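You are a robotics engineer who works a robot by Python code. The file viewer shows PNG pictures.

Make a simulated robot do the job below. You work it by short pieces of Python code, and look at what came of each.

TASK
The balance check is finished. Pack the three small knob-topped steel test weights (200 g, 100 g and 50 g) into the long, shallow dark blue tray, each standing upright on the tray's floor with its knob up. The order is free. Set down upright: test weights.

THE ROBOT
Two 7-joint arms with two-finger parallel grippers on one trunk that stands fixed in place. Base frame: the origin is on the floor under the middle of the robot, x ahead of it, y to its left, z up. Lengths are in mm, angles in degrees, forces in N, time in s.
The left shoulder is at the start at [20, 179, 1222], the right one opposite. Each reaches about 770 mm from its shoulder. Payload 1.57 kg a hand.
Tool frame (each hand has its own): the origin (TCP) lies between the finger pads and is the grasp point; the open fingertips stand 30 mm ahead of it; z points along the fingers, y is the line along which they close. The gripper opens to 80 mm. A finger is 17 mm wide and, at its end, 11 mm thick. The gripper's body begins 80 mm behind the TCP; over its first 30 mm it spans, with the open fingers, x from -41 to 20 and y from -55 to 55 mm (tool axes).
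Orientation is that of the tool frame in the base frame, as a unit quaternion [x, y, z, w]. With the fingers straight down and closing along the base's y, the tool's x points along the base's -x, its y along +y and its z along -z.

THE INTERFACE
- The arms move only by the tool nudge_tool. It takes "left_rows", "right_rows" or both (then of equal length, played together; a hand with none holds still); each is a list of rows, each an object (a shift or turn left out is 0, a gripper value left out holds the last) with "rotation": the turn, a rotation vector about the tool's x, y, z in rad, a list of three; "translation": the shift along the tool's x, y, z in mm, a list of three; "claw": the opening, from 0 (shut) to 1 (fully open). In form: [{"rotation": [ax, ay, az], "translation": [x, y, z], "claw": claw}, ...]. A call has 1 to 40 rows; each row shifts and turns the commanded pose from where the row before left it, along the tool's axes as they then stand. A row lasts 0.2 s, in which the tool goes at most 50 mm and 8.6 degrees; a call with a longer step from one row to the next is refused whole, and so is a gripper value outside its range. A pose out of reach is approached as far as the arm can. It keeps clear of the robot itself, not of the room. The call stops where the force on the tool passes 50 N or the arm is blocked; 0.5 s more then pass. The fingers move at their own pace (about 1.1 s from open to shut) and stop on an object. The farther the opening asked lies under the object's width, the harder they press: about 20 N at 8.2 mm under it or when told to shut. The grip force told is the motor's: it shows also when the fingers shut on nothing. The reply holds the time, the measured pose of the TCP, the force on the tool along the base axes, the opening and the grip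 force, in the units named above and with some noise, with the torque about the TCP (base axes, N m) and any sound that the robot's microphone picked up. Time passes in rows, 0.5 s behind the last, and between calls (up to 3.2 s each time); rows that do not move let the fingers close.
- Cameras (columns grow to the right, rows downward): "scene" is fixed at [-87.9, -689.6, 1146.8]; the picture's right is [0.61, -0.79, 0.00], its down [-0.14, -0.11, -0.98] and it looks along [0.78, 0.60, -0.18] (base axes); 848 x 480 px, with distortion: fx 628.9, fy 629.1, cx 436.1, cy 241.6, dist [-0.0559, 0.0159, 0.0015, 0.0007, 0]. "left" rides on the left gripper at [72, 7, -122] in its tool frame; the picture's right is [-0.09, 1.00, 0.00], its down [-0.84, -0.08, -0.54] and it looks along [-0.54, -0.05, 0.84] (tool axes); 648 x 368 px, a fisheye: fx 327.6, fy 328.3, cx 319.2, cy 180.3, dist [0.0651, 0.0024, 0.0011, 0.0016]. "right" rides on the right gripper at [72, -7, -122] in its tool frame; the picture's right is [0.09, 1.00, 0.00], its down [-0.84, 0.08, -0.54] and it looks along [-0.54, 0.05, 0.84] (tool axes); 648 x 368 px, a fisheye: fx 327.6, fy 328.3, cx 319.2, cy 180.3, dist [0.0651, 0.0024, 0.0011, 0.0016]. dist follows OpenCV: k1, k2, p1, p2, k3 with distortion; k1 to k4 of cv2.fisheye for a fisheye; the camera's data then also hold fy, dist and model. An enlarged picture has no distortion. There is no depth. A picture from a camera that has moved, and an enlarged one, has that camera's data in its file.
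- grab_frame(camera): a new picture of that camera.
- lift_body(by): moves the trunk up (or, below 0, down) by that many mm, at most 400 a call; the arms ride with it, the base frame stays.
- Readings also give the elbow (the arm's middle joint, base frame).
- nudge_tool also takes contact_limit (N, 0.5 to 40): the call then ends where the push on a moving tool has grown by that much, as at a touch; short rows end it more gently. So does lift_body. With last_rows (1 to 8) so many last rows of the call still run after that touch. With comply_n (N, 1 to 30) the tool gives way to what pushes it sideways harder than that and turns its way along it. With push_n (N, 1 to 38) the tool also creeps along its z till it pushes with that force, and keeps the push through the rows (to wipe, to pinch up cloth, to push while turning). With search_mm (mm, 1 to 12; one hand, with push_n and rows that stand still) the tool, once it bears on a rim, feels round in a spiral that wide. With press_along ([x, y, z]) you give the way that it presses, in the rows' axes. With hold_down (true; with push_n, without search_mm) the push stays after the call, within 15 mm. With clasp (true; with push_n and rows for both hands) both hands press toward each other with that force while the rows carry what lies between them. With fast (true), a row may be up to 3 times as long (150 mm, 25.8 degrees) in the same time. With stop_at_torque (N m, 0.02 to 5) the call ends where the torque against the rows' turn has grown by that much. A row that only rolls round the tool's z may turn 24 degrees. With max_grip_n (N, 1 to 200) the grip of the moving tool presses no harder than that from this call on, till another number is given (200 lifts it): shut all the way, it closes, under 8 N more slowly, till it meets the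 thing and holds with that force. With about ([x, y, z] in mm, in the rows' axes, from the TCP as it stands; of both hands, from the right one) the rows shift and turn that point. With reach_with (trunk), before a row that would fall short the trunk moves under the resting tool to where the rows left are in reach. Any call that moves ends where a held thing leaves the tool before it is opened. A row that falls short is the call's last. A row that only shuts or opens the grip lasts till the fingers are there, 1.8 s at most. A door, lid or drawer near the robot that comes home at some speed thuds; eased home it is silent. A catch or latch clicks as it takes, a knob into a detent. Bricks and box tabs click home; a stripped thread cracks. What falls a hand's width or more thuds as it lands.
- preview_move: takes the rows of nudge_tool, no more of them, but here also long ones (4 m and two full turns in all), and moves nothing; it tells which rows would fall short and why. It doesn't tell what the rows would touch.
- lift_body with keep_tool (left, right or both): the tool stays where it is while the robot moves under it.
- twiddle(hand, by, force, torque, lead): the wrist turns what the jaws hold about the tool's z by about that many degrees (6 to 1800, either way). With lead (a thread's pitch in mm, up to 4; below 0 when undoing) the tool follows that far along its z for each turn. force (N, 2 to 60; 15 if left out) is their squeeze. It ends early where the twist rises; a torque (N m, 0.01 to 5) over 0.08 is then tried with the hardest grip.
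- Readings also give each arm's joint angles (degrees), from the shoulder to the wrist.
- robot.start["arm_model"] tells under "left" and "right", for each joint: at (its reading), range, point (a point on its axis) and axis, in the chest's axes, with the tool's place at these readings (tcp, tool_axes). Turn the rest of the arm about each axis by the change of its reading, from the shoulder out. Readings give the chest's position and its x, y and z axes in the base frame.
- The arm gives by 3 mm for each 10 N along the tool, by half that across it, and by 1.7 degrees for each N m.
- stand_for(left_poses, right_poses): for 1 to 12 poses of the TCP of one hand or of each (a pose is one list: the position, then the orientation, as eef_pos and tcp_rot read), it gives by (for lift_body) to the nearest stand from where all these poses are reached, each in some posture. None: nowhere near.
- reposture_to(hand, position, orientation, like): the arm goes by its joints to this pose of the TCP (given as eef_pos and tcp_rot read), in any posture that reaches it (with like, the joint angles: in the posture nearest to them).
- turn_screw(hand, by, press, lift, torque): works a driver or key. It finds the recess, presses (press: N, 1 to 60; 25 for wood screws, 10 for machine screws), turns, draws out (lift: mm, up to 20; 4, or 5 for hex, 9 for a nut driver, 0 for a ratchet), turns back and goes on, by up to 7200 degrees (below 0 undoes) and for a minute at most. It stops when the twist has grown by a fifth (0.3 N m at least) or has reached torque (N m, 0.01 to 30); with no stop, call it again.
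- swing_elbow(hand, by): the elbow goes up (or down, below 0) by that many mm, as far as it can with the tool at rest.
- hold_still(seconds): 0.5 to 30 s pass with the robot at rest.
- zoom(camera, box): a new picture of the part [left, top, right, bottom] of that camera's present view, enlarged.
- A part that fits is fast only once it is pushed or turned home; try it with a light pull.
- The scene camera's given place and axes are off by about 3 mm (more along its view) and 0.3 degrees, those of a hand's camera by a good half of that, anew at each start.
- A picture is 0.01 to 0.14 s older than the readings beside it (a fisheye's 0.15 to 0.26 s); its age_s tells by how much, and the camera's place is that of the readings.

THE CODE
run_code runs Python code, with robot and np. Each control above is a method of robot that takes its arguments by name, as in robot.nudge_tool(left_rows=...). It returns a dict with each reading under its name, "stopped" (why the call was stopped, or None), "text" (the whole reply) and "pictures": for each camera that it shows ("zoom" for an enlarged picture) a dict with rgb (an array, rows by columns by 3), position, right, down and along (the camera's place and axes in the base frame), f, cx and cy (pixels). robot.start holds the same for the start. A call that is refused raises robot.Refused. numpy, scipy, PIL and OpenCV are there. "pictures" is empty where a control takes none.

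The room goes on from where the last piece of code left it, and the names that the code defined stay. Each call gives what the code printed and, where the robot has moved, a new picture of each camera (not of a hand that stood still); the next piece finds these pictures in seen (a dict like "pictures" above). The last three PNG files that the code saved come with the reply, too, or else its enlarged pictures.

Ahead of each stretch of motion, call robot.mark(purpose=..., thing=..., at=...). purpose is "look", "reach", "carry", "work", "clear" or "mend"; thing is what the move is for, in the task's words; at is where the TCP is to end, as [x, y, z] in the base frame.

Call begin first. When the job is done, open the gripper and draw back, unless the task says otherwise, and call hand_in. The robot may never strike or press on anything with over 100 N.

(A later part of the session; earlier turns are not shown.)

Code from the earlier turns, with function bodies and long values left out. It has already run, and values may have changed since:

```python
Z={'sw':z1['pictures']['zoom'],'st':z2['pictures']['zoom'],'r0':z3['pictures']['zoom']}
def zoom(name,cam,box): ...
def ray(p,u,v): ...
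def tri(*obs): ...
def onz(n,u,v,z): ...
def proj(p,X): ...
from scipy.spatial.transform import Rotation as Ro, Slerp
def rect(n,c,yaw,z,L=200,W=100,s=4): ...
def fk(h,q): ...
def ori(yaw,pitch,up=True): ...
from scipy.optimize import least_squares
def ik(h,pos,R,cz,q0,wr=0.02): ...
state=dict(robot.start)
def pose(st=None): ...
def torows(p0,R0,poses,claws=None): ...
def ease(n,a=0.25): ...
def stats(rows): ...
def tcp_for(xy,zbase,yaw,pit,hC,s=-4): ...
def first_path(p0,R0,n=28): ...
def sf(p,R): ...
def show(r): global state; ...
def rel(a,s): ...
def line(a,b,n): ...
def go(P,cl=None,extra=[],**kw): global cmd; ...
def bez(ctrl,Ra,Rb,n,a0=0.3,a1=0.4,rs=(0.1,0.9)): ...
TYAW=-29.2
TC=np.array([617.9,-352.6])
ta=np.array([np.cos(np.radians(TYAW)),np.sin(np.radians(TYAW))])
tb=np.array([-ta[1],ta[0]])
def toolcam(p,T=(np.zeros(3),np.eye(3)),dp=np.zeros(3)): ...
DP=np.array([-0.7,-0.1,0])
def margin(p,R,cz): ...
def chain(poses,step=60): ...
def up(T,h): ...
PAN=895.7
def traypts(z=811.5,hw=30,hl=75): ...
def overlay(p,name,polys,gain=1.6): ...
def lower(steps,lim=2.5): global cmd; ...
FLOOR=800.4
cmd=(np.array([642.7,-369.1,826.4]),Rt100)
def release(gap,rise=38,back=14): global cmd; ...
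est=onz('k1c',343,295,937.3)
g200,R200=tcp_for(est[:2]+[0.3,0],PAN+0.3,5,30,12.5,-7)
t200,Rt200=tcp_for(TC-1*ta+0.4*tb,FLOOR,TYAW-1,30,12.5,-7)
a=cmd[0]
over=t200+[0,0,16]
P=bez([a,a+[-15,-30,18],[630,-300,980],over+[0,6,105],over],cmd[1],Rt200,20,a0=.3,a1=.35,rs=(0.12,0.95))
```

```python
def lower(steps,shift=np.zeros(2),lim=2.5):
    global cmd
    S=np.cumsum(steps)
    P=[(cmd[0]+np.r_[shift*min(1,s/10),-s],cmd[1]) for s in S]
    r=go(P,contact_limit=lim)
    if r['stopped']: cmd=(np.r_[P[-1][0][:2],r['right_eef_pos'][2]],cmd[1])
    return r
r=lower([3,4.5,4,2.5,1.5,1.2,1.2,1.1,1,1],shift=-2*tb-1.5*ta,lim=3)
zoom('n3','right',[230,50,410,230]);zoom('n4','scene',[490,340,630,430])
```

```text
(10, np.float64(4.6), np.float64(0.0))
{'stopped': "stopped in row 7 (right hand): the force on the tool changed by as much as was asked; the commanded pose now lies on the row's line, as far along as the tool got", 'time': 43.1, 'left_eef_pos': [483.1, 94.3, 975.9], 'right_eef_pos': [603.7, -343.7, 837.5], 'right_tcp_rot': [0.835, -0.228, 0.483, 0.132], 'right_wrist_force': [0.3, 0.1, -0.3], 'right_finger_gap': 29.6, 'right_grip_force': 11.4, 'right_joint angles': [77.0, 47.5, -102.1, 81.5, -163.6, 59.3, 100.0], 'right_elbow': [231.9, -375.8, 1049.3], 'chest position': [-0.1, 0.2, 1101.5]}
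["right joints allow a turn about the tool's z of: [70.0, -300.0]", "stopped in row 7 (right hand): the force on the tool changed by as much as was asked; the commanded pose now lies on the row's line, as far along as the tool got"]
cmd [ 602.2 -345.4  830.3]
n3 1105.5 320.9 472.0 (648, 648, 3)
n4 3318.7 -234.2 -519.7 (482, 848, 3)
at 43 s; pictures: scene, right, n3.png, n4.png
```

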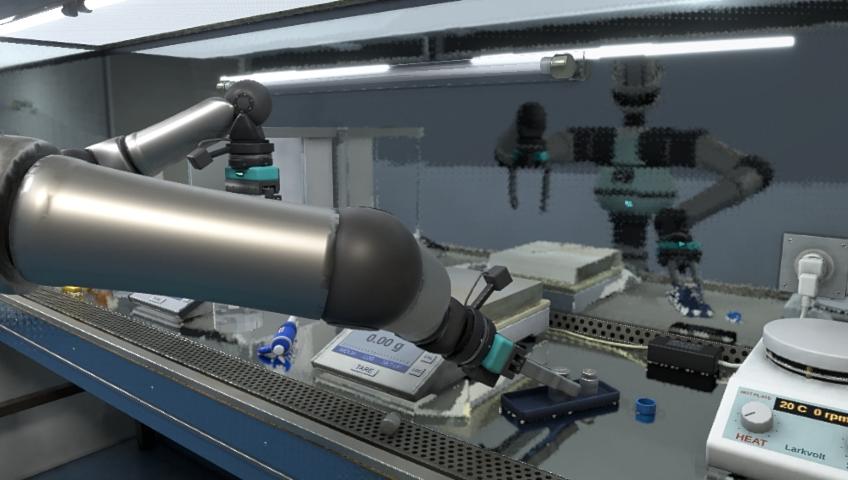

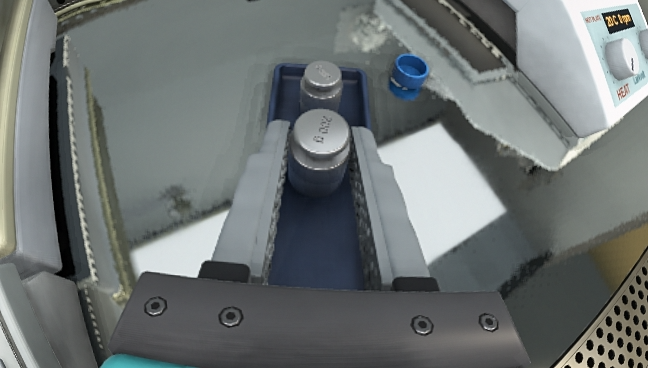

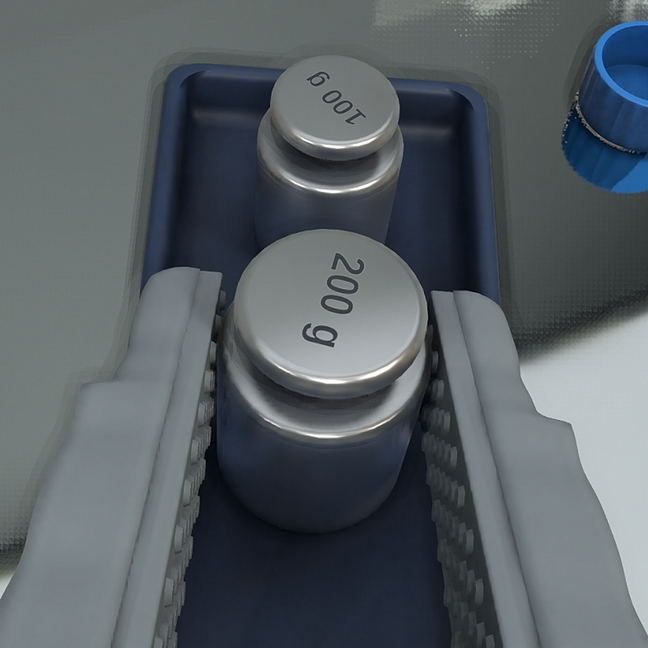

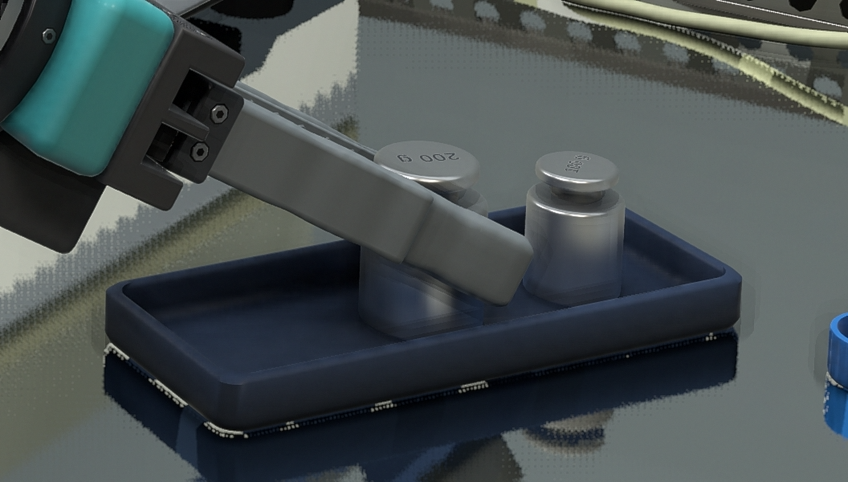

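```python
cmd=(np.array([603.6,-343.6,837.3]),cmd[1])
print('200 top',onz('n4',428,157,842.5))
def lying_pose(base,psi,zax,pit,hC=3.2,s=-1.3):
    R=ori(psi,pit);h=np.array([np.cos(np.radians(psi)),np.sin(np.radians(psi)),0])
    C=np.array([base[0],base[1],zax])+hC*h+[0,0,s]
    return C-(30*R[:,2]-8.5*R[:,0]),R
gl,Rl=lying_pose((411.0,-236.0),22.5,810,115);pre=gl-38*Rl[:,2];print(gl,pre)
def bez_yp(ctrl,yp0,yp1,n,a0=.25,a1=.35,rs=(0,1)):
    P=bez(ctrl,np.eye(3),np.eye(3),n,a0,a1)
    L=np.cumsum([np.linalg.norm(P[0][0]-ctrl[0])]+[np.linalg.norm(P[i][0]-P[i-1][0]) for i in range(1,n)]);L/=L[-1]
    out=[]
    for (p,_),s in zip(P,L):
        u=np.clip((s-rs[0])/(rs[1]-rs[0]),0,1);u=0.6*u+0.4*u*u*(3-2*u)
        out.append((p,ori(yp0[0]+(yp1[0]-yp0[0])*u,yp0[1]+(yp1[1]-yp0[1])*u)))
    return out
P1=release(35,rise=38,back=16);a=P1[-1][0]
P2=bez_yp([a,a+[-25,14,30],[470,-250,915],pre],(TYAW-1,30),(22.5,115),19,a0=.2,a1=.3)
qq=np.array(state['right_joint angles'])
for p,R in P2[::2]:
    qq,e=ik('right',p,R,1100,qq);print(p.round(),(p-210*R[:,2]).round(),(p+R@[90,0,-115]).round(),qq.round(),round(e,1))
print(stats(torows(*P1[-1],P2)),robot.preview_move(right_rows=torows(*cmd,P1+P2+[(gl,Rl)]))['text'])
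```

```text
200 top [ 618.9 -351.3  842.5]
[ 432.78707869 -226.97549652  832.29697839] [ 447.62411645 -220.82979426  866.73667429]
[ 589. -335.  876.] [ 432. -245.  983.] [ 542. -308. 1012.] [  82.   52. -101.   91. -160.   65.   96.] 0.0
[ 577. -327.  886.] [ 424. -251. 1009.] [ 540. -309. 1026.] [  85.   55. -100.   95. -151.   64.   89.] 0.0
[ 557. -313.  895.] [ 420. -263. 1046.] [ 543. -308. 1040.] [  89.   58.  -99.   98. -135.   62.   75.] 0.0
[ 536. -298.  899.] [ 428. -274. 1078.] [ 552. -301. 1044.] [  92.   58.  -97.   95. -115.   65.   56.] 0.0
[ 515. -282.  900.] [ 450. -277. 1100.] [ 564. -285. 1038.] [  93.   55.  -94.   89. -100.   74.   40.] 0.0
[ 495. -265.  898.] [ 477. -267. 1108.] [ 575. -260. 1020.] [ 93.  49. -94.  80. -90.  85.  27.] 0.0
[ 475. -249.  892.] [ 503. -243. 1101.] [ 578. -227.  994.] [ 93.  42. -95.  72. -85.  95.  18.] 0.0
[ 459. -233.  882.] [ 520. -213. 1081.] [ 574. -195.  963.] [ 92.  35. -97.  65. -83. 103.  12.] 0.0
[ 450. -223.  871.] [ 528. -192. 1063.] [ 569. -176.  940.] [ 90.  31. -99.  62. -82. 106.   9.] 0.0
[ 448. -221.  867.] [ 530. -187. 1057.] [ 568. -171.  933.] [ 90.  30. -99.  61. -82. 107.   9.] 0.0
(19, np.float64(13.1), np.float64(7.9)) every row is in reach
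at 43 s; pictures: scene
```

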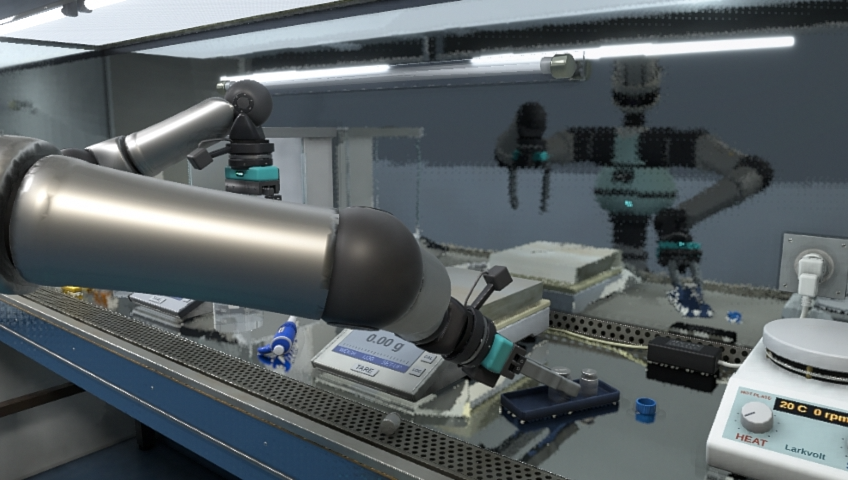

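```python
on=tri(('d2',551,125),('r0',391,281));print('ON key',on,'LOG',tri(('d2',486,198),('r0',398,206)))
assert on[0][2]<868
robot.mark(purpose='clear',thing='200 g test weight',at=a.tolist())
r=go([cmd,cmd]+P1,cl=[35/80,None]+[None]*4)
assert not r['stopped']
robot.mark(purpose='mend',thing='50 g test weight',at=gl.tolist())
r=go(P2,cl=[None]*5+[0.5]*14)
zoom('p1','right',[235,45,405,195]);zoom('p2','scene',[345,375,465,450]);zoom('p3','scene',[490,340,630,430])
```

```text
ON key (array([ 568.7, -192.4,  856.2]), [0.5, 0.5]) LOG (array([ 519. , -192.4,  834.5]), [0.1, 0.1])
(6, np.float64(14.8), np.float64(0.0))
{'stopped': None, 'time': 45.0, 'left_eef_pos': [483.1, 94.3, 975.9], 'right_eef_pos': [587.7, -337.8, 876.2], 'right_tcp_rot': [0.836, -0.227, 0.482, 0.132], 'right_wrist_force': [-0.3, -0.2, 0.0], 'right_finger_gap': 35.4, 'right_grip_force': 0.1, 'right_joint angles': [80.6, 51.5, -100.4, 90.6, -160.8, 65.2, 96.8], 'right_elbow': [219.6, -392.0, 1065.5], 'chest position': [-0.1, 0.2, 1101.5]}
["right joints allow a turn about the tool's z of: [80.0, -290.0]"]
cmd [ 589.8 -335.6  875.3]
(19, np.float64(13.1), np.float64(7.9))
{'stopped': None, 'time': 49.3, 'left_eef_pos': [483.1, 94.3, 975.9], 'right_eef_pos': [446.9, -220.5, 865.6], 'right_tcp_rot': [0.958, 0.19, -0.212, 0.042], 'right_wrist_force': [-0.7, -0.3, -0.4], 'right_finger_gap': 40.3, 'right_grip_force': 0.0, 'right_joint angles': [88.0, 29.7, -99.0, 60.6, -82.9, 105.2, 8.7], 'right_elbow': [288.0, -301.1, 1098.0], 'chest position': [0.7, -0.4, 1112.7]}
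["right joints allow a turn about the tool's z of: [160.0, -180.0]"]
cmd [ 447.6 -220.8  866.7]
p1 1169.7 320.7 554.8 (648, 648, 3)
p2 3989.2 623.0 -847.2 (482, 848, 3)
p3 3318.7 -234.2 -519.7 (482, 848, 3)
at 49 s; pictures: scene, right, p1.png, p2.png, p3.png
```

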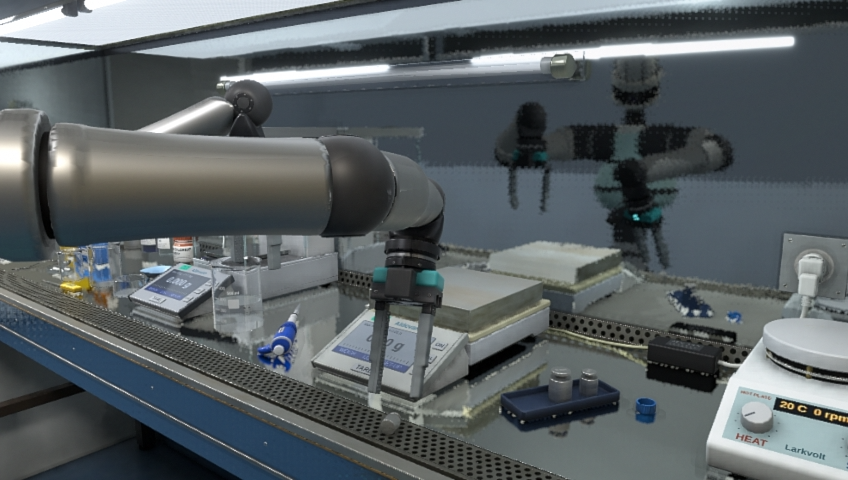

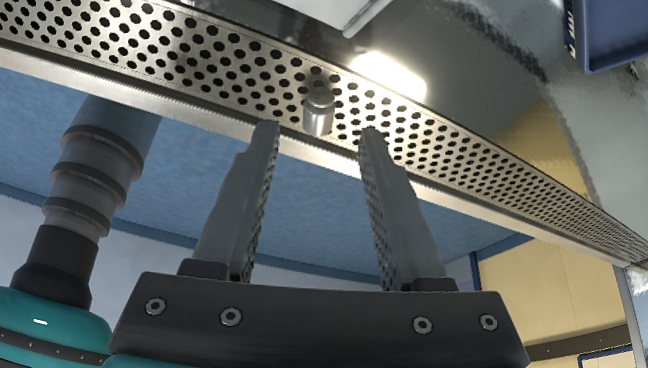

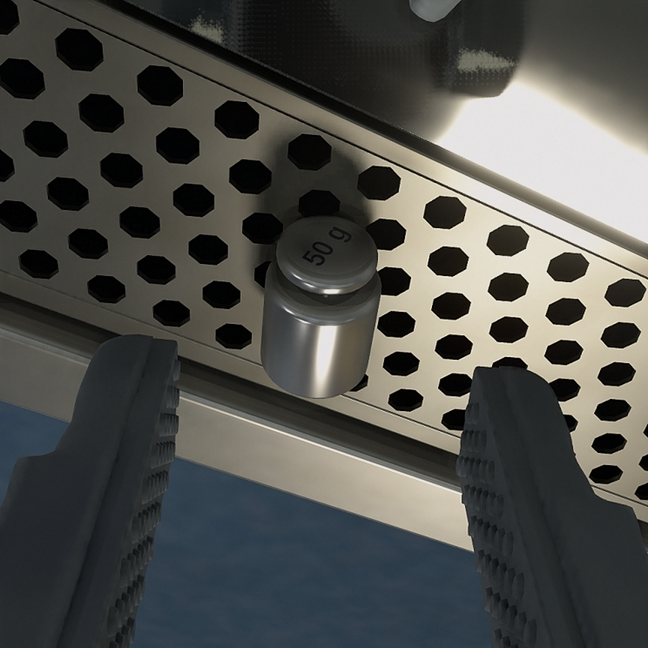

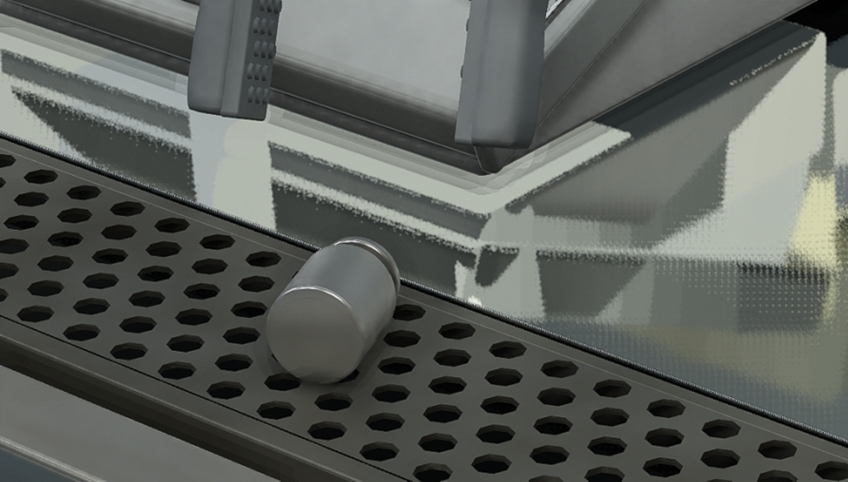

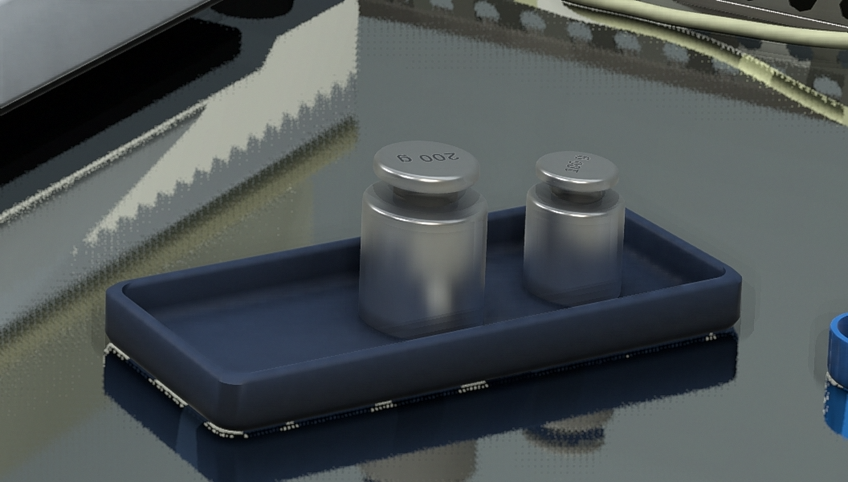

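```python
Z['p1c']=toolcam(Z['p1'],cmd,DP)
for sy in(-21.15,21.15):
    print([proj(Z['p2'],cmd[0]+cmd[1]@[sx,sy,30]).round(1) for sx in(-8.5,8.5)],proj(Z['p1c'],cmd[0]+cmd[1]@[8.5,sy,30]).round(1))
def circ(c,ax,r):
    ax=ax/np.linalg.norm(ax);u=np.cross(ax,[0.3,0.2,1]);u/=np.linalg.norm(u);v=np.cross(ax,u)
    return [c+r*(np.cos(t)*u+np.sin(t)*v) for t in np.linspace(0,2*np.pi,40,endpoint=False)]
def wmodel(b,ax): return [circ(b+0.5*ax,ax,9.5),circ(b+18.5*ax,ax,9.5),circ(b+25*ax,ax,8.0)]
print(tri(('p1c',326,248),('p2',360,277)),tri(('p1c',316,357),('p2',314,334)))
psi=np.radians(22.5);ax=np.array([np.cos(psi),np.sin(psi),0])
overlay(Z['p1c'],'o1.png',wmodel(np.array([411,-236,810.]),ax),1.2)
overlay(Z['p2'],'o2.png',wmodel(np.array([411,-236,810.]),ax),1.2)
```

```text
[array([233.5, 106.8]), array([262.8, 110.3])] [174.4 330.4]
[array([451.8, 131.5]), array([476.8, 134.4])] [478.3 356.5]
(array([ 435.8, -225.7,  808.7]), [0.5, 0.5]) (array([ 412.8, -235.3,  809.2]), [0.1, 0.1])
at 49 s; pictures: o1.png, o2.png
```

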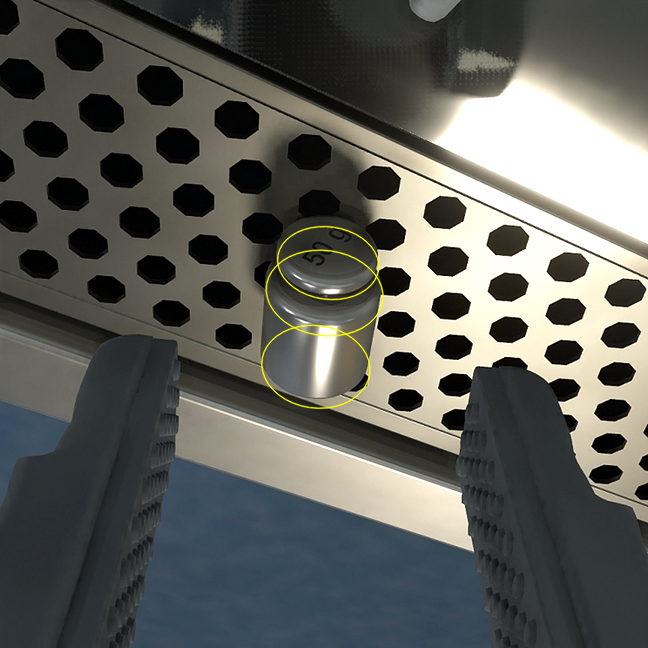

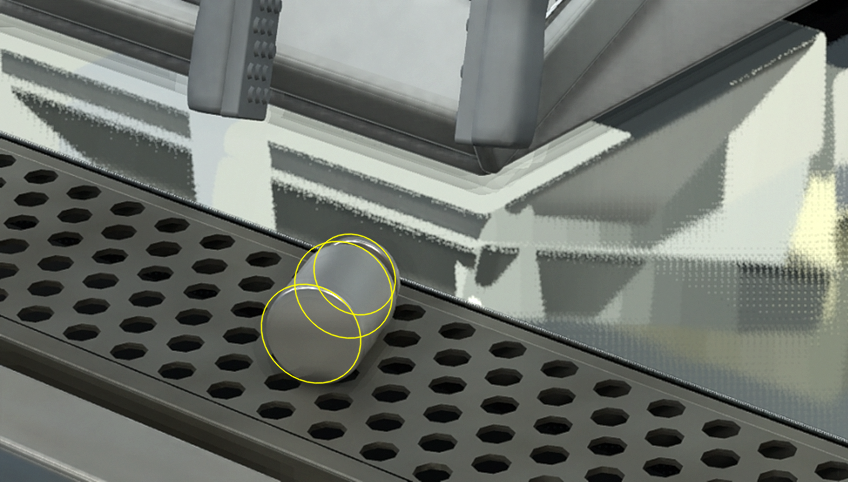

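```python
DP=np.array([0.8,-0.1,0]);Z['p1c']=toolcam(Z['p1'],cmd,DP)
print([proj(Z['p1c'],cmd[0]+cmd[1]@[8.5,sy,30]).round(1) for sy in(-21.15,21.15)])
Z['p2c']=dict(Z['p2']);Z['p2c']['cx']+=3.5;Z['p2c']['cy']+=10
# silhouette points: (picture, ring offset, radius, direction, extreme value)
obs=[('p1c',1.0,9.5,(0,1),398),('p1c',1.0,9.5,(-1,0),-261),('p1c',18,9.5,(1,0),381),('p1c',25.5,8,(0,-1),-215),('p1c',25.5,8,(-1,0),-276.5),('p1c',25.5,8,(1,0),378),
     ('p2c',0.7,9.5,(-1,0),-266),('p2c',0.7,9.5,(0,1),384),('p2c',0.7,9.5,(0,-1),-286),('p2c',25.5,8,(0,-1),-236),('p2c',25.5,8,(1,0),401)]
def res(x):
    ax=np.array([np.cos(np.radians(x[3])),np.sin(np.radians(x[3])),0])
    return [max(proj(Z[n],p)@np.array(d) for p in circ(x[:3]+o*ax,ax,r))-v for n,o,r,d,v in obs]
fit=least_squares(res,[411,-236,810,22.5]);print(fit.x.round(1),fit.fun.round(1))
ax=np.array([np.cos(np.radians(fit.x[3])),np.sin(np.radians(fit.x[3])),0])
overlay(Z['p1c'],'o1.png',wmodel(fit.x[:3],ax),1.2);overlay(Z['p2c'],'o2.png',wmodel(fit.x[:3],ax),1.2)
```

```text
[array([174.2, 340.6]), array([476.6, 366.4])]
[ 414.  -234.2  809.7   22.1] [ 1.2  2.4 -0.1  0.2  1.2 -0.3 -2.6  0.6 -0.4 -0.1  1.8]
at 49 s; pictures: o1.png, o2.png
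```

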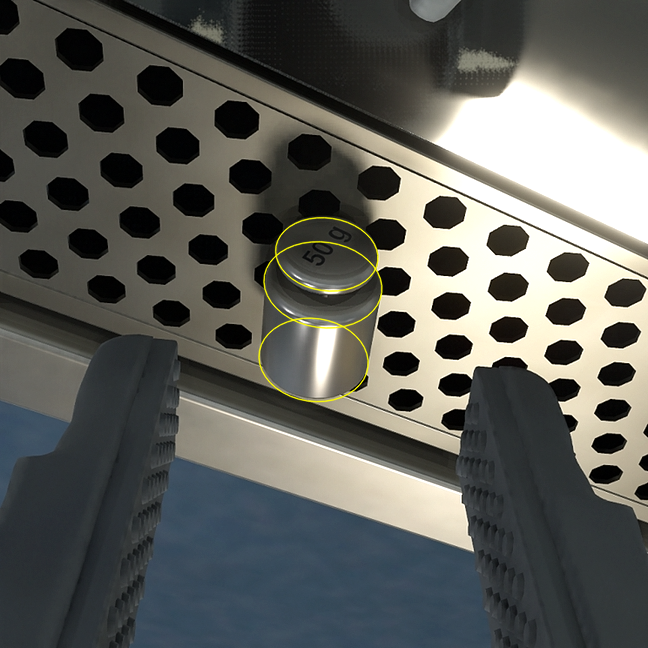

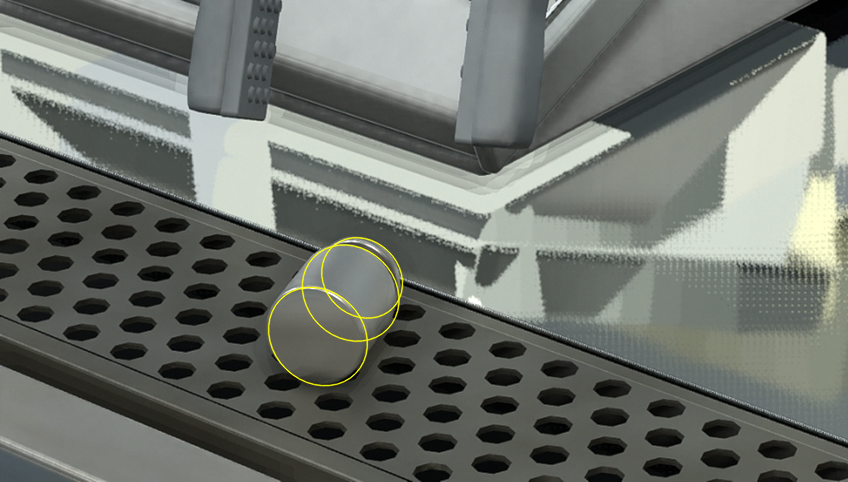

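```python
gl,Rl=lying_pose((414.0,-234.2),22.1,809.7,115,hC=3.0,s=-1.8)
robot.mark(purpose='mend',thing='50 g test weight',at=gl.tolist())
r=go(line(cmd,(gl,Rl),8),cl=[0.48,0.46,0.43,0.4,0.4,0.4,0.4,0.4],contact_limit=2.5)
zoom('q1','right',[250,80,390,200]);zoom('q2','scene',[345,375,465,450])
```

```text
(8, np.float64(6.2), np.float64(0.1))
{'stopped': None, 'time': 51.3, 'left_eef_pos': [483.1, 94.3, 975.9], 'right_eef_pos': [436.2, -226.1, 831.6], 'right_tcp_rot': [0.958, 0.185, -0.213, 0.042], 'right_wrist_force': [0.4, 0.9, -0.2], 'right_finger_gap': 32.7, 'right_grip_force': 0.0, 'right_joint angles': [84.6, 31.6, -99.8, 63.6, -84.2, 101.3, 10.2], 'right_elbow': [282.2, -308.6, 1084.5], 'chest position': [0.7, -0.4, 1112.7]}
["right joints allow a turn about the tool's z of: [160.0, -180.0]"]
cmd [ 435.7 -225.4  831.5]
q1 1459.1 319.9 511.3 (648, 648, 3)
q2 3989.2 623.0 -847.2 (482, 848, 3)
at 51 s; pictures: scene, right, q1.png, q2.png
```

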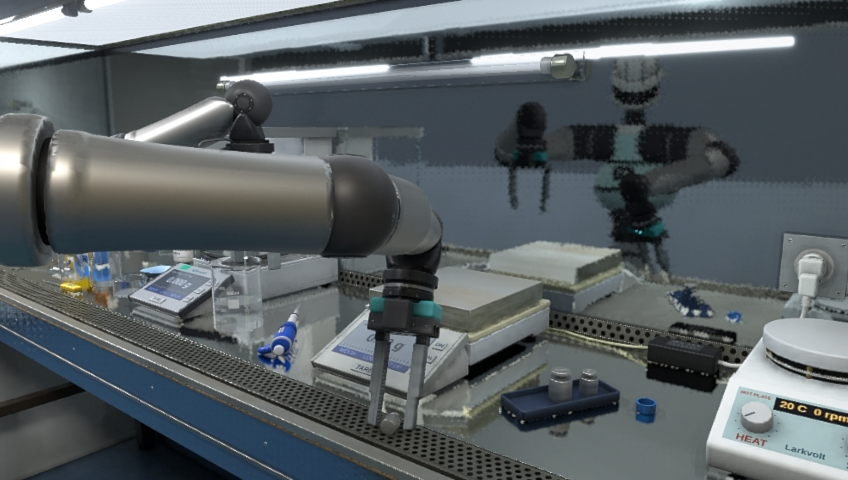

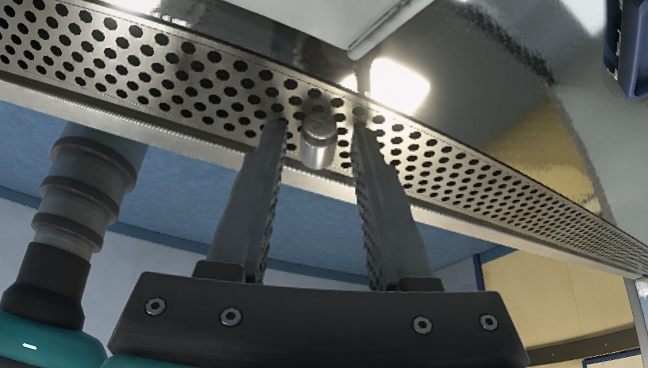

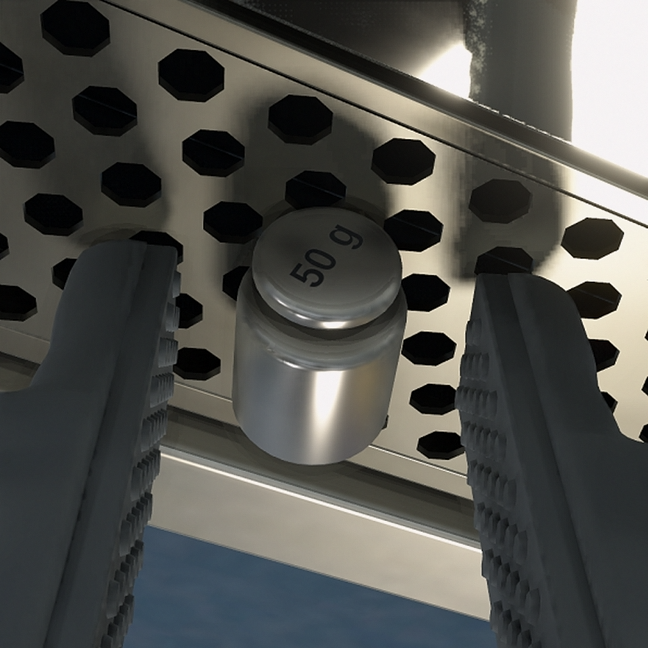

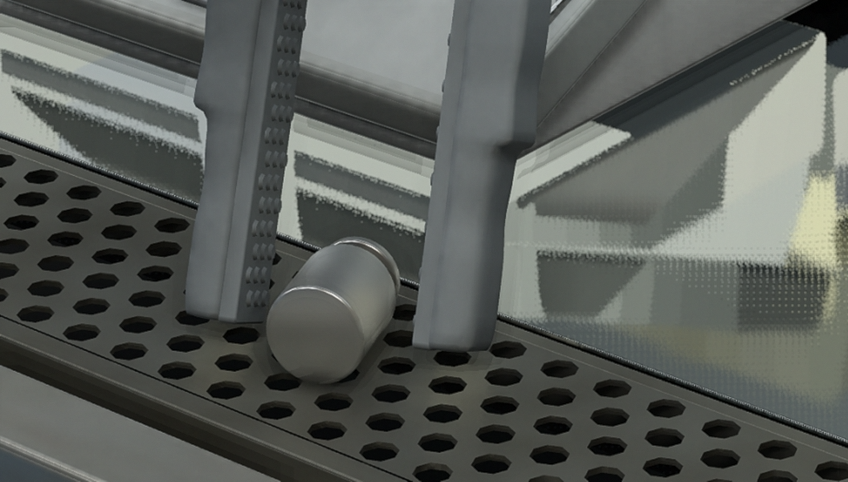

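```python
lat=-cmd[1][:,1][:2]*0.5
P=[(cmd[0]+np.r_[lat,-0.5],cmd[1]),(cmd[0]+np.r_[lat,-0.9],cmd[1])]
r=go(P,contact_limit=2.0)
r=robot.nudge_tool(right_rows=[{'claw':0.0},{}],max_grip_n=8);show(r)
zoom('q3','right',[250,80,390,200]);zoom('q4','scene',[345,375,465,450])
```

```text
(2, np.float64(0.7), np.float64(0.0))
{'stopped': None, 'time': 51.8, 'left_eef_pos': [483.1, 94.3, 975.9], 'right_eef_pos': [435.0, -225.4, 830.0], 'right_tcp_rot': [0.958, 0.185, -0.213, 0.042], 'right_wrist_force': [1.1, -0.3, 2.2], 'right_finger_gap': 32.3, 'right_grip_force': 0.0, 'right_joint angles': [84.5, 31.7, -99.8, 63.8, -84.2, 101.2, 10.4], 'right_elbow': [282.2, -308.6, 1084.5], 'chest position': [0.7, -0.4, 1112.7]}
["right joints allow a turn about the tool's z of: [160.0, -180.0]"]
cmd [ 435.5 -224.9  830.6]
{'stopped': None, 'time': 53.4, 'left_eef_pos': [483.1, 94.3, 975.9], 'right_eef_pos': [435.1, -225.2, 829.9], 'right_tcp_rot': [0.958, 0.185, -0.213, 0.043], 'right_wrist_force': [0.1, 0.3, 0.4], 'right_finger_gap': 17.9, 'right_grip_force': 8.0, 'right_joint angles': [84.5, 31.5, -99.8, 63.7, -84.2, 101.3, 10.5], 'right_elbow': [282.2, -308.6, 1084.5], 'chest position': [0.7, -0.4, 1112.7]}
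["right joints allow a turn about the tool's z of: [160.0, -180.0]"]
q3 1459.1 319.9 511.3 (648, 648, 3)
q4 3989.2 623.0 -847.2 (482, 848, 3)
at 53 s; pictures: scene, right, q3.png, q4.png
```

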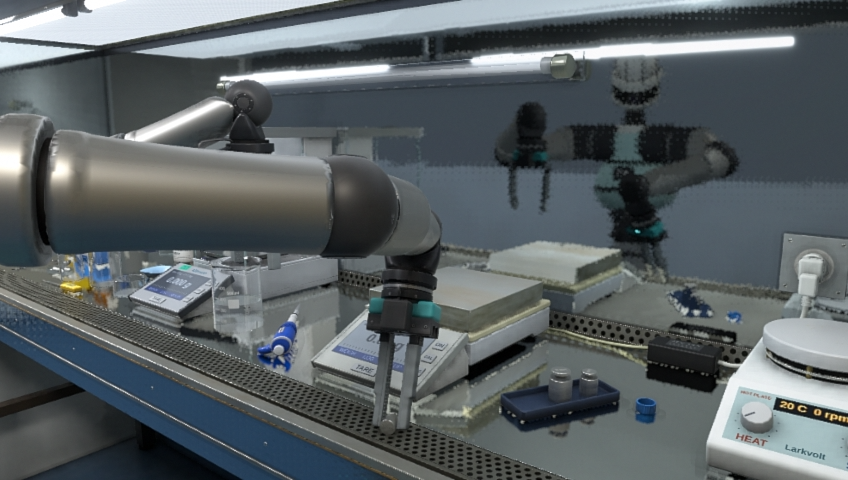

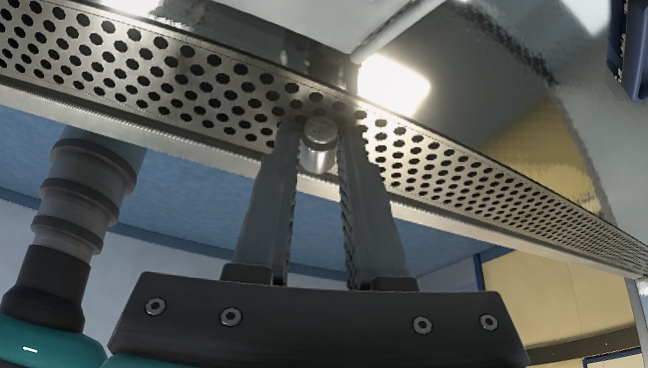

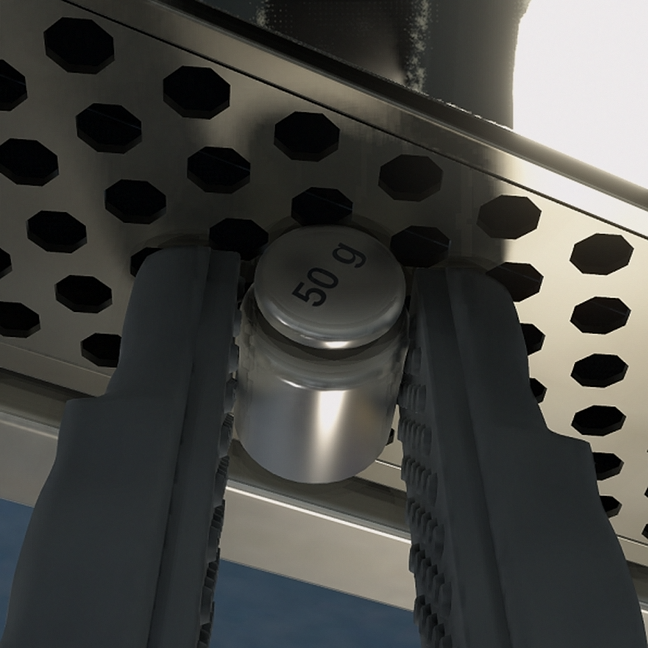

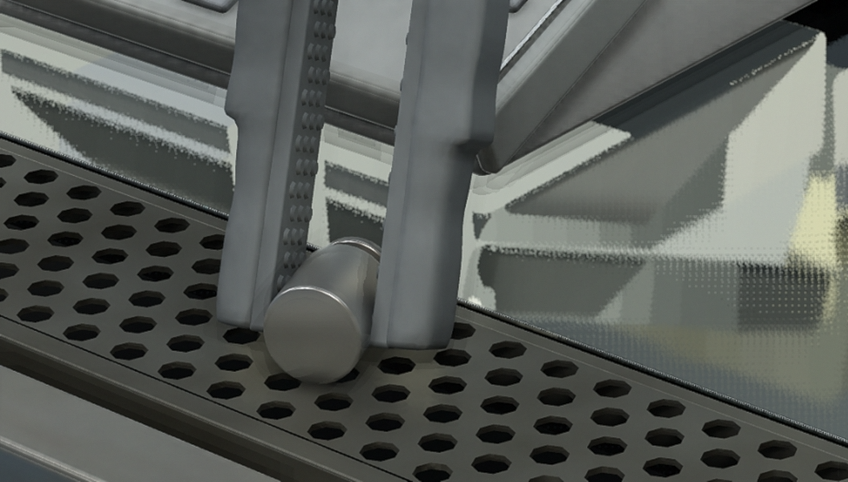

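```python
r=go(line(cmd,(cmd[0]+[2,-1,6],cmd[1]),3),extra=[{},{}])
zoom('q5','right',[250,80,390,200]);zoom('q6','scene',[345,375,465,450])
```

```text
(3, np.float64(2.7), np.float64(0.0))
{'stopped': None, 'time': 54.5, 'left_eef_pos': [483.1, 94.3, 975.9], 'right_eef_pos': [437.2, -225.6, 835.8], 'right_tcp_rot': [0.959, 0.184, -0.212, 0.041], 'right_wrist_force': [0.3, -0.2, -0.3], 'right_finger_gap': 17.9, 'right_grip_force': 7.1, 'right_joint angles': [85.1, 31.4, -99.6, 63.1, -84.1, 101.9, 10.0], 'right_elbow': [282.0, -308.5, 1083.4], 'chest position': [0.7, -0.4, 1112.7]}
["right joints allow a turn about the tool's z of: [160.0, -180.0]"]
cmd [ 437.5 -225.9  836.6]
q5 1459.1 319.9 511.3 (648, 648, 3)
q6 3989.2 623.0 -847.2 (482, 848, 3)
at 55 s; pictures: scene, right, q5.png, q6.png
```

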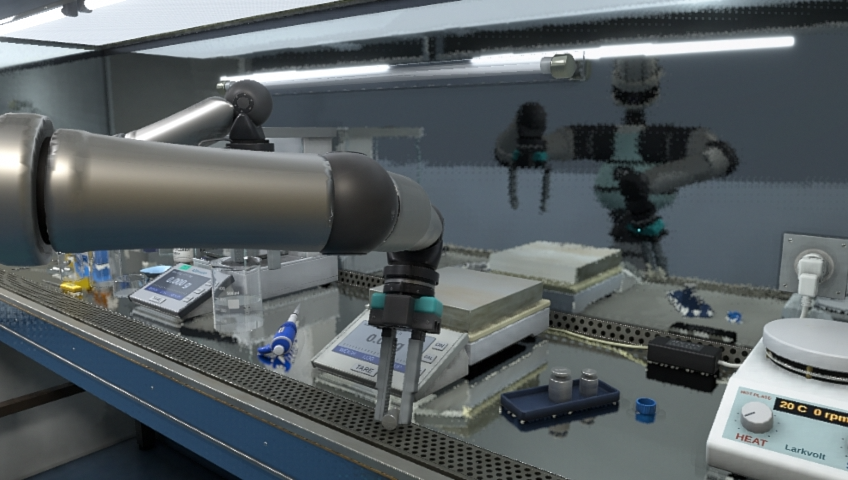

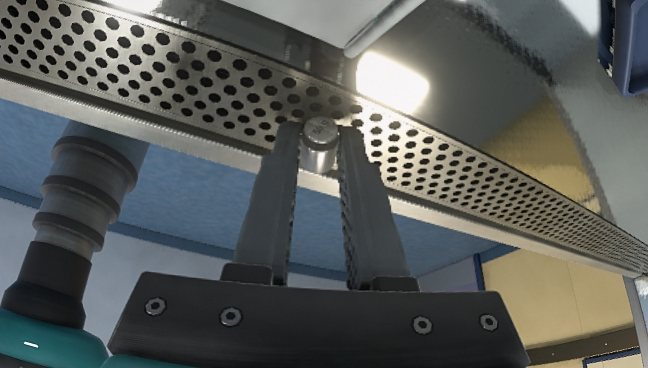

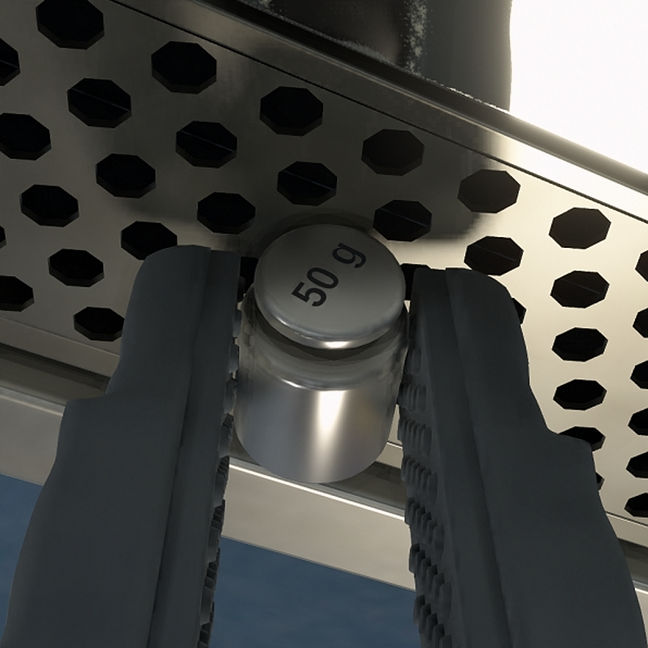

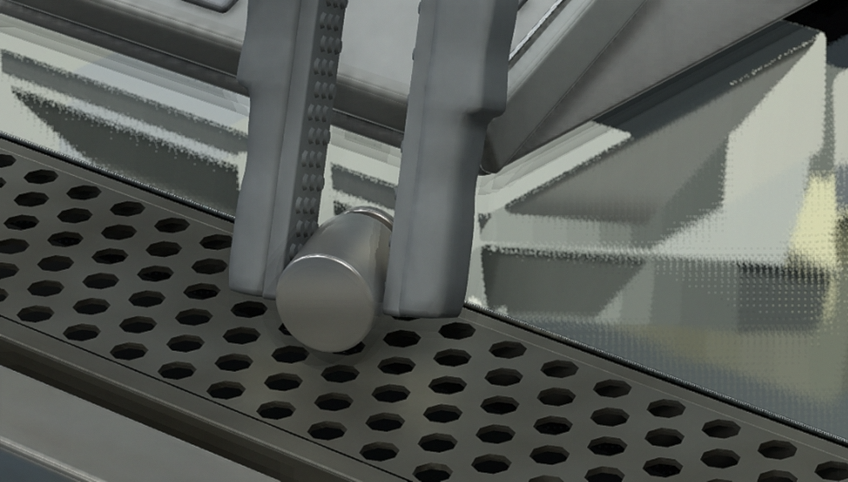

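```python
Tg=np.array([435.5,-224.9,830.5]);h=np.array([np.cos(np.radians(22.1)),np.sin(np.radians(22.1)),0])
cT=Rl.T@(np.array([414,-234.2,809.7])+13*h-Tg)    # weight's middle in the tool frame
print(cT,'axis at end',(ori(-31,25)@Rl.T@h).round(3))
c0=cmd[0]+cmd[1]@cT;FLOOR=801.5
c1=np.r_[TC-42*ta,FLOOR+13+17]
Pc=bez_yp([c0,c0+[20,-40,12],[525,-305,834],c1],(22.1,115),(-31,25),24,a0=.25,a1=.3)
P=[(c-R@cT,R) for c,R in Pc]
qq=np.array(state['right_joint angles'])
for (p,R),(c,_) in list(zip(P,Pc))[1::2]:
    qq,e=ik('right',p,R,1100,qq);print(c.round(),(p-210*R[:,2]).round(),(p+R@[90,0,-115]).round(),(p+R@[-20,-55,-80]).round(),qq.round(),round(e,1))
print(stats(torows(*cmd,P)),robot.preview_move(right_rows=torows(*cmd,P+[up(P[-1],-9),up(P[-1],-20)]))['text'])
```

```text
[-0.65258866  0.52789461 23.25456781] axis at end [ 0. -0.  1.]
[ 430. -233.  817.] [ 518. -198. 1030.] [ 559. -182.  906.] [ 432. -173.  919.] [ 87.  33. -99.  65. -84. 103.  11.] 0.0
[ 437. -244.  820.] [ 511. -218. 1039.] [ 561. -201.  920.] [ 434. -186.  923.] [ 87.  37. -98.  68. -84.  99.  12.] 0.0
[ 450. -257.  823.] [ 495. -245. 1052.] [ 562. -228.  941.] [ 438. -203.  928.] [ 88.  43. -96.  74. -86.  93.  17.] 0.0
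[ 466. -270.  826.] [ 471. -268. 1059.] [ 558. -256.  962.] [ 441. -217.  930.] [ 88.  50. -95.  81. -90.  85.  23.] 0.0
[ 482. -281.  828.] [ 443. -281. 1058.] [ 548. -279.  980.] [ 444. -226.  927.] [ 87.  56. -94.  90. -97.  75.  33.] 0.0
[ 500. -291.  830.] [ 415. -283. 1047.] [ 533. -294.  992.] [ 449. -231.  919.] [  85.   61.  -93.   97. -109.   67.   46.] 0.0
[ 518. -301.  831.] [ 394. -274. 1027.] [ 518. -300.  996.] [ 458. -231.  907.] [  81.   63.  -93.  103. -126.   62.   63.] 0.0
[ 536. -310.  832.] [ 383. -258. 1000.] [ 507. -300.  994.] [ 472. -230.  893.] [  77.   62.  -93.  105. -144.   63.   79.] 0.0
[ 554. -319.  832.] [ 383. -241.  971.] [ 501. -295.  987.] [ 490. -229.  878.] [  73.   58.  -93.  104. -160.   67.   92.] 0.0
[ 569. -326.  832.] [ 391. -229.  947.] [ 503. -290.  979.] [ 508. -230.  866.] [  91.   51. -122.  100. -164.   67.  113.] 0.1
[ 579. -331.  832.] [ 398. -224.  934.] [ 506. -287.  973.] [ 519. -232.  859.] [  96.   44. -133.   96. -164.   67.  124.] 0.0
[ 581. -332.  832.] [ 401. -223.  931.] [ 507. -287.  972.] [ 523. -232.  858.] [  97.   43. -135.   95. -164.   68.  126.] 0.0
(24, np.float64(9.6), np.float64(6.8)) every row is in reach
at 55 s; pictures: scene
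```

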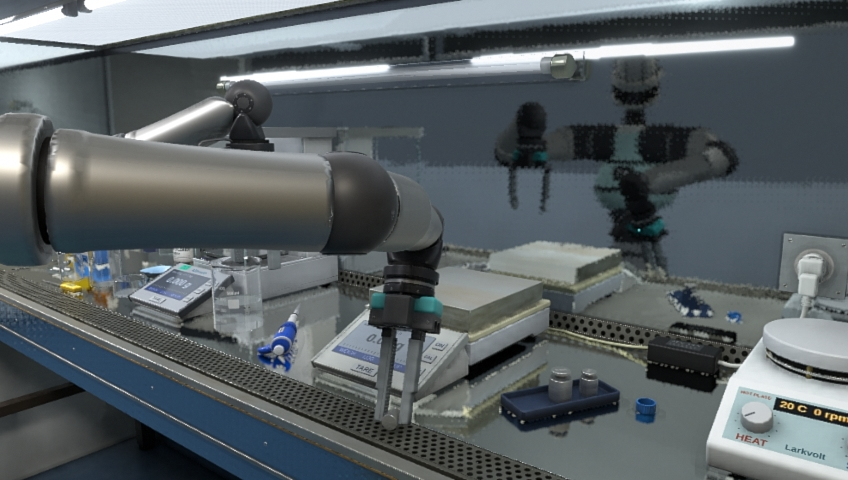

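```python
c1=np.r_[TC-42*ta,FLOOR+13+20]
Pc=bez_yp([c0,c0+[20,-40,12],[525,-305,840],c1],(22.1,115),(-31,25),26,a0=.22,a1=.42)
P=[(c-R@cT,R) for c,R in Pc]
robot.mark(purpose='carry',thing='50 g test weight',at=(P[-1][0]-[0,0,20]).tolist())
r=go(P)
zoom('s1','right',[230,50,410,230]);zoom('s2','scene',[470,340,610,430])
Z['s1c']=toolcam(Z['s1'],cmd,DP)
overlay(Z['s1c'],'o1.png',[traypts(),traypts(hw=26.5,hl=71.5)])
print(Ro.from_matrix(cmd[1].T@pose()[1]).as_rotvec()*57.3)
```

```text
(26, np.float64(9.4), np.float64(6.6))
{'stopped': None, 'time': 59.9, 'left_eef_pos': [483.2, 94.5, 975.8], 'right_eef_pos': [563.3, -321.2, 844.1], 'right_tcp_rot': [0.813, -0.224, 0.518, 0.146], 'right_wrist_force': [0.0, -0.2, 0.1], 'right_finger_gap': 17.9, 'right_grip_force': 7.3, 'right_joint angles': [94.5, 40.7, -136.4, 93.3, -164.9, 67.4, 128.7], 'right_elbow': [256.4, -354.7, 1118.0], 'chest position': [-0.0, 0.1, 1120.3]}
["right joints allow a turn about the tool's z of: [40.0, -300.0]"]
cmd [ 563.7 -320.9  844.9]
s1 1105.5 320.9 472.0 (648, 648, 3)
s2 3324.9 -128.8 -520.6 (482, 848, 3)
[-0.13152113  0.09086774 -0.27551841]
at 60 s; pictures: scene, right, s1.png, s2.png, o1.png
```

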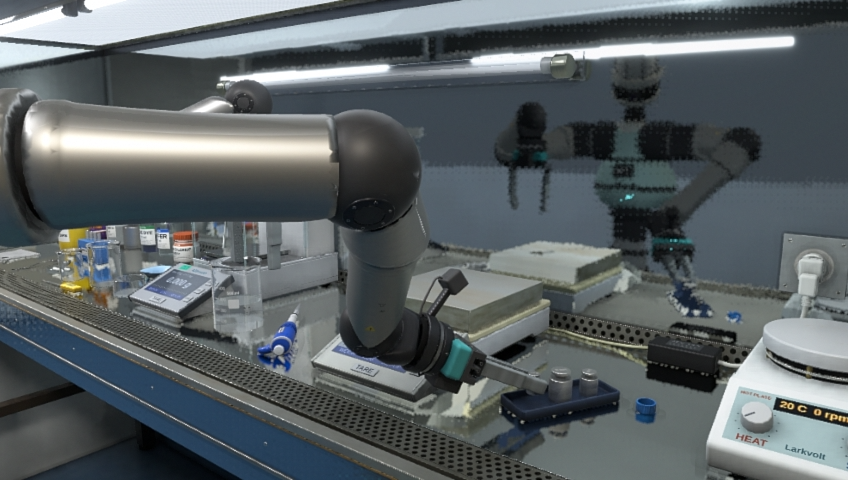

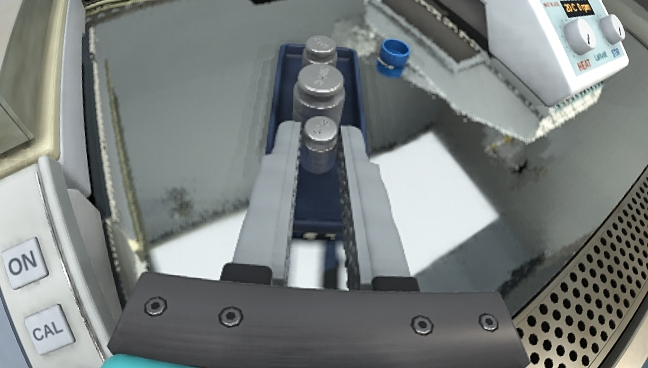

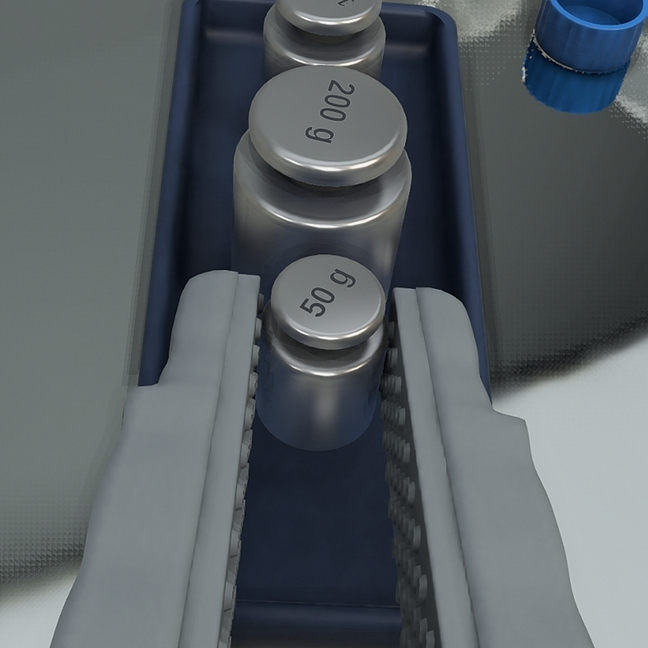

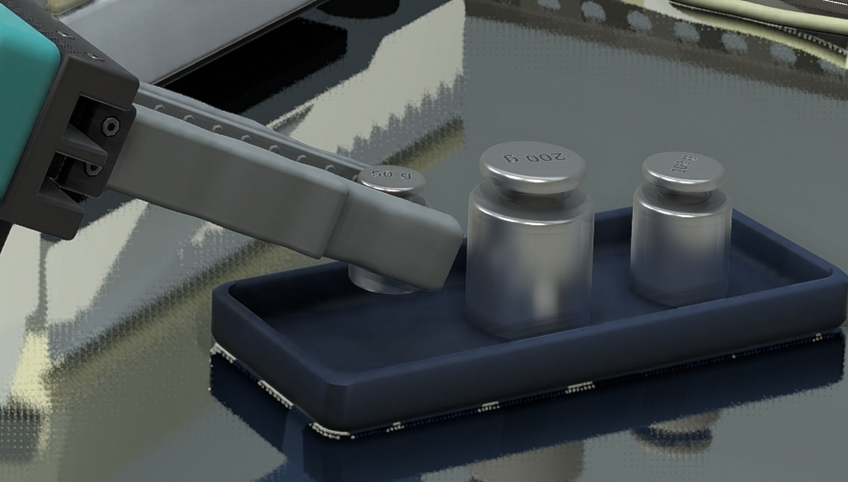

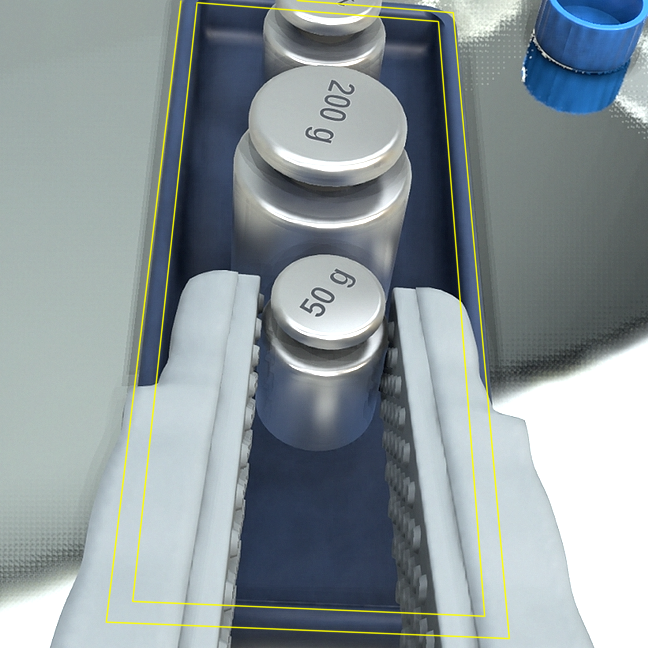

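```python
r=lower([2.5,4,4,3.5,2.5,1.5,1.2,1,1,1],lim=2.0)
zoom('s3','right',[230,50,410,230]);zoom('s4','scene',[470,340,610,430])
print(Ro.from_matrix(cmd[1].T@pose()[1]).as_rotvec()*57.3)
```

```text
(10, np.float64(4.0), np.float64(0.0))
{'stopped': "stopped in row 8 (right hand): the force on the tool changed by as much as was asked; the commanded pose now lies on the row's line, as far along as the tool got", 'time': 62.0, 'left_eef_pos': [483.0, 94.4, 975.9], 'right_eef_pos': [563.9, -321.0, 828.5], 'right_tcp_rot': [0.813, -0.225, 0.518, 0.145], 'right_wrist_force': [-0.3, -1.3, 0.6], 'right_finger_gap': 17.9, 'right_grip_force': 7.2, 'right_joint angles': [93.5, 36.4, -141.9, 89.7, -164.9, 65.6, 135.3], 'right_elbow': [264.3, -337.5, 1121.6], 'chest position': [-0.3, -0.0, 1127.7]}
["right joints allow a turn about the tool's z of: [30.0, -310.0]", "stopped in row 8 (right hand): the force on the tool changed by as much as was asked; the commanded pose now lies on the row's line, as far along as the tool got"]
cmd [ 563.7 -320.9  822.7]
s3 1105.5 320.9 472.0 (648, 648, 3)
s4 3324.9 -128.8 -520.6 (482, 848, 3)
[-0.09772419  0.04859601 -0.12309565]
at 62 s; pictures: scene, right, s3.png, s4.png
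```

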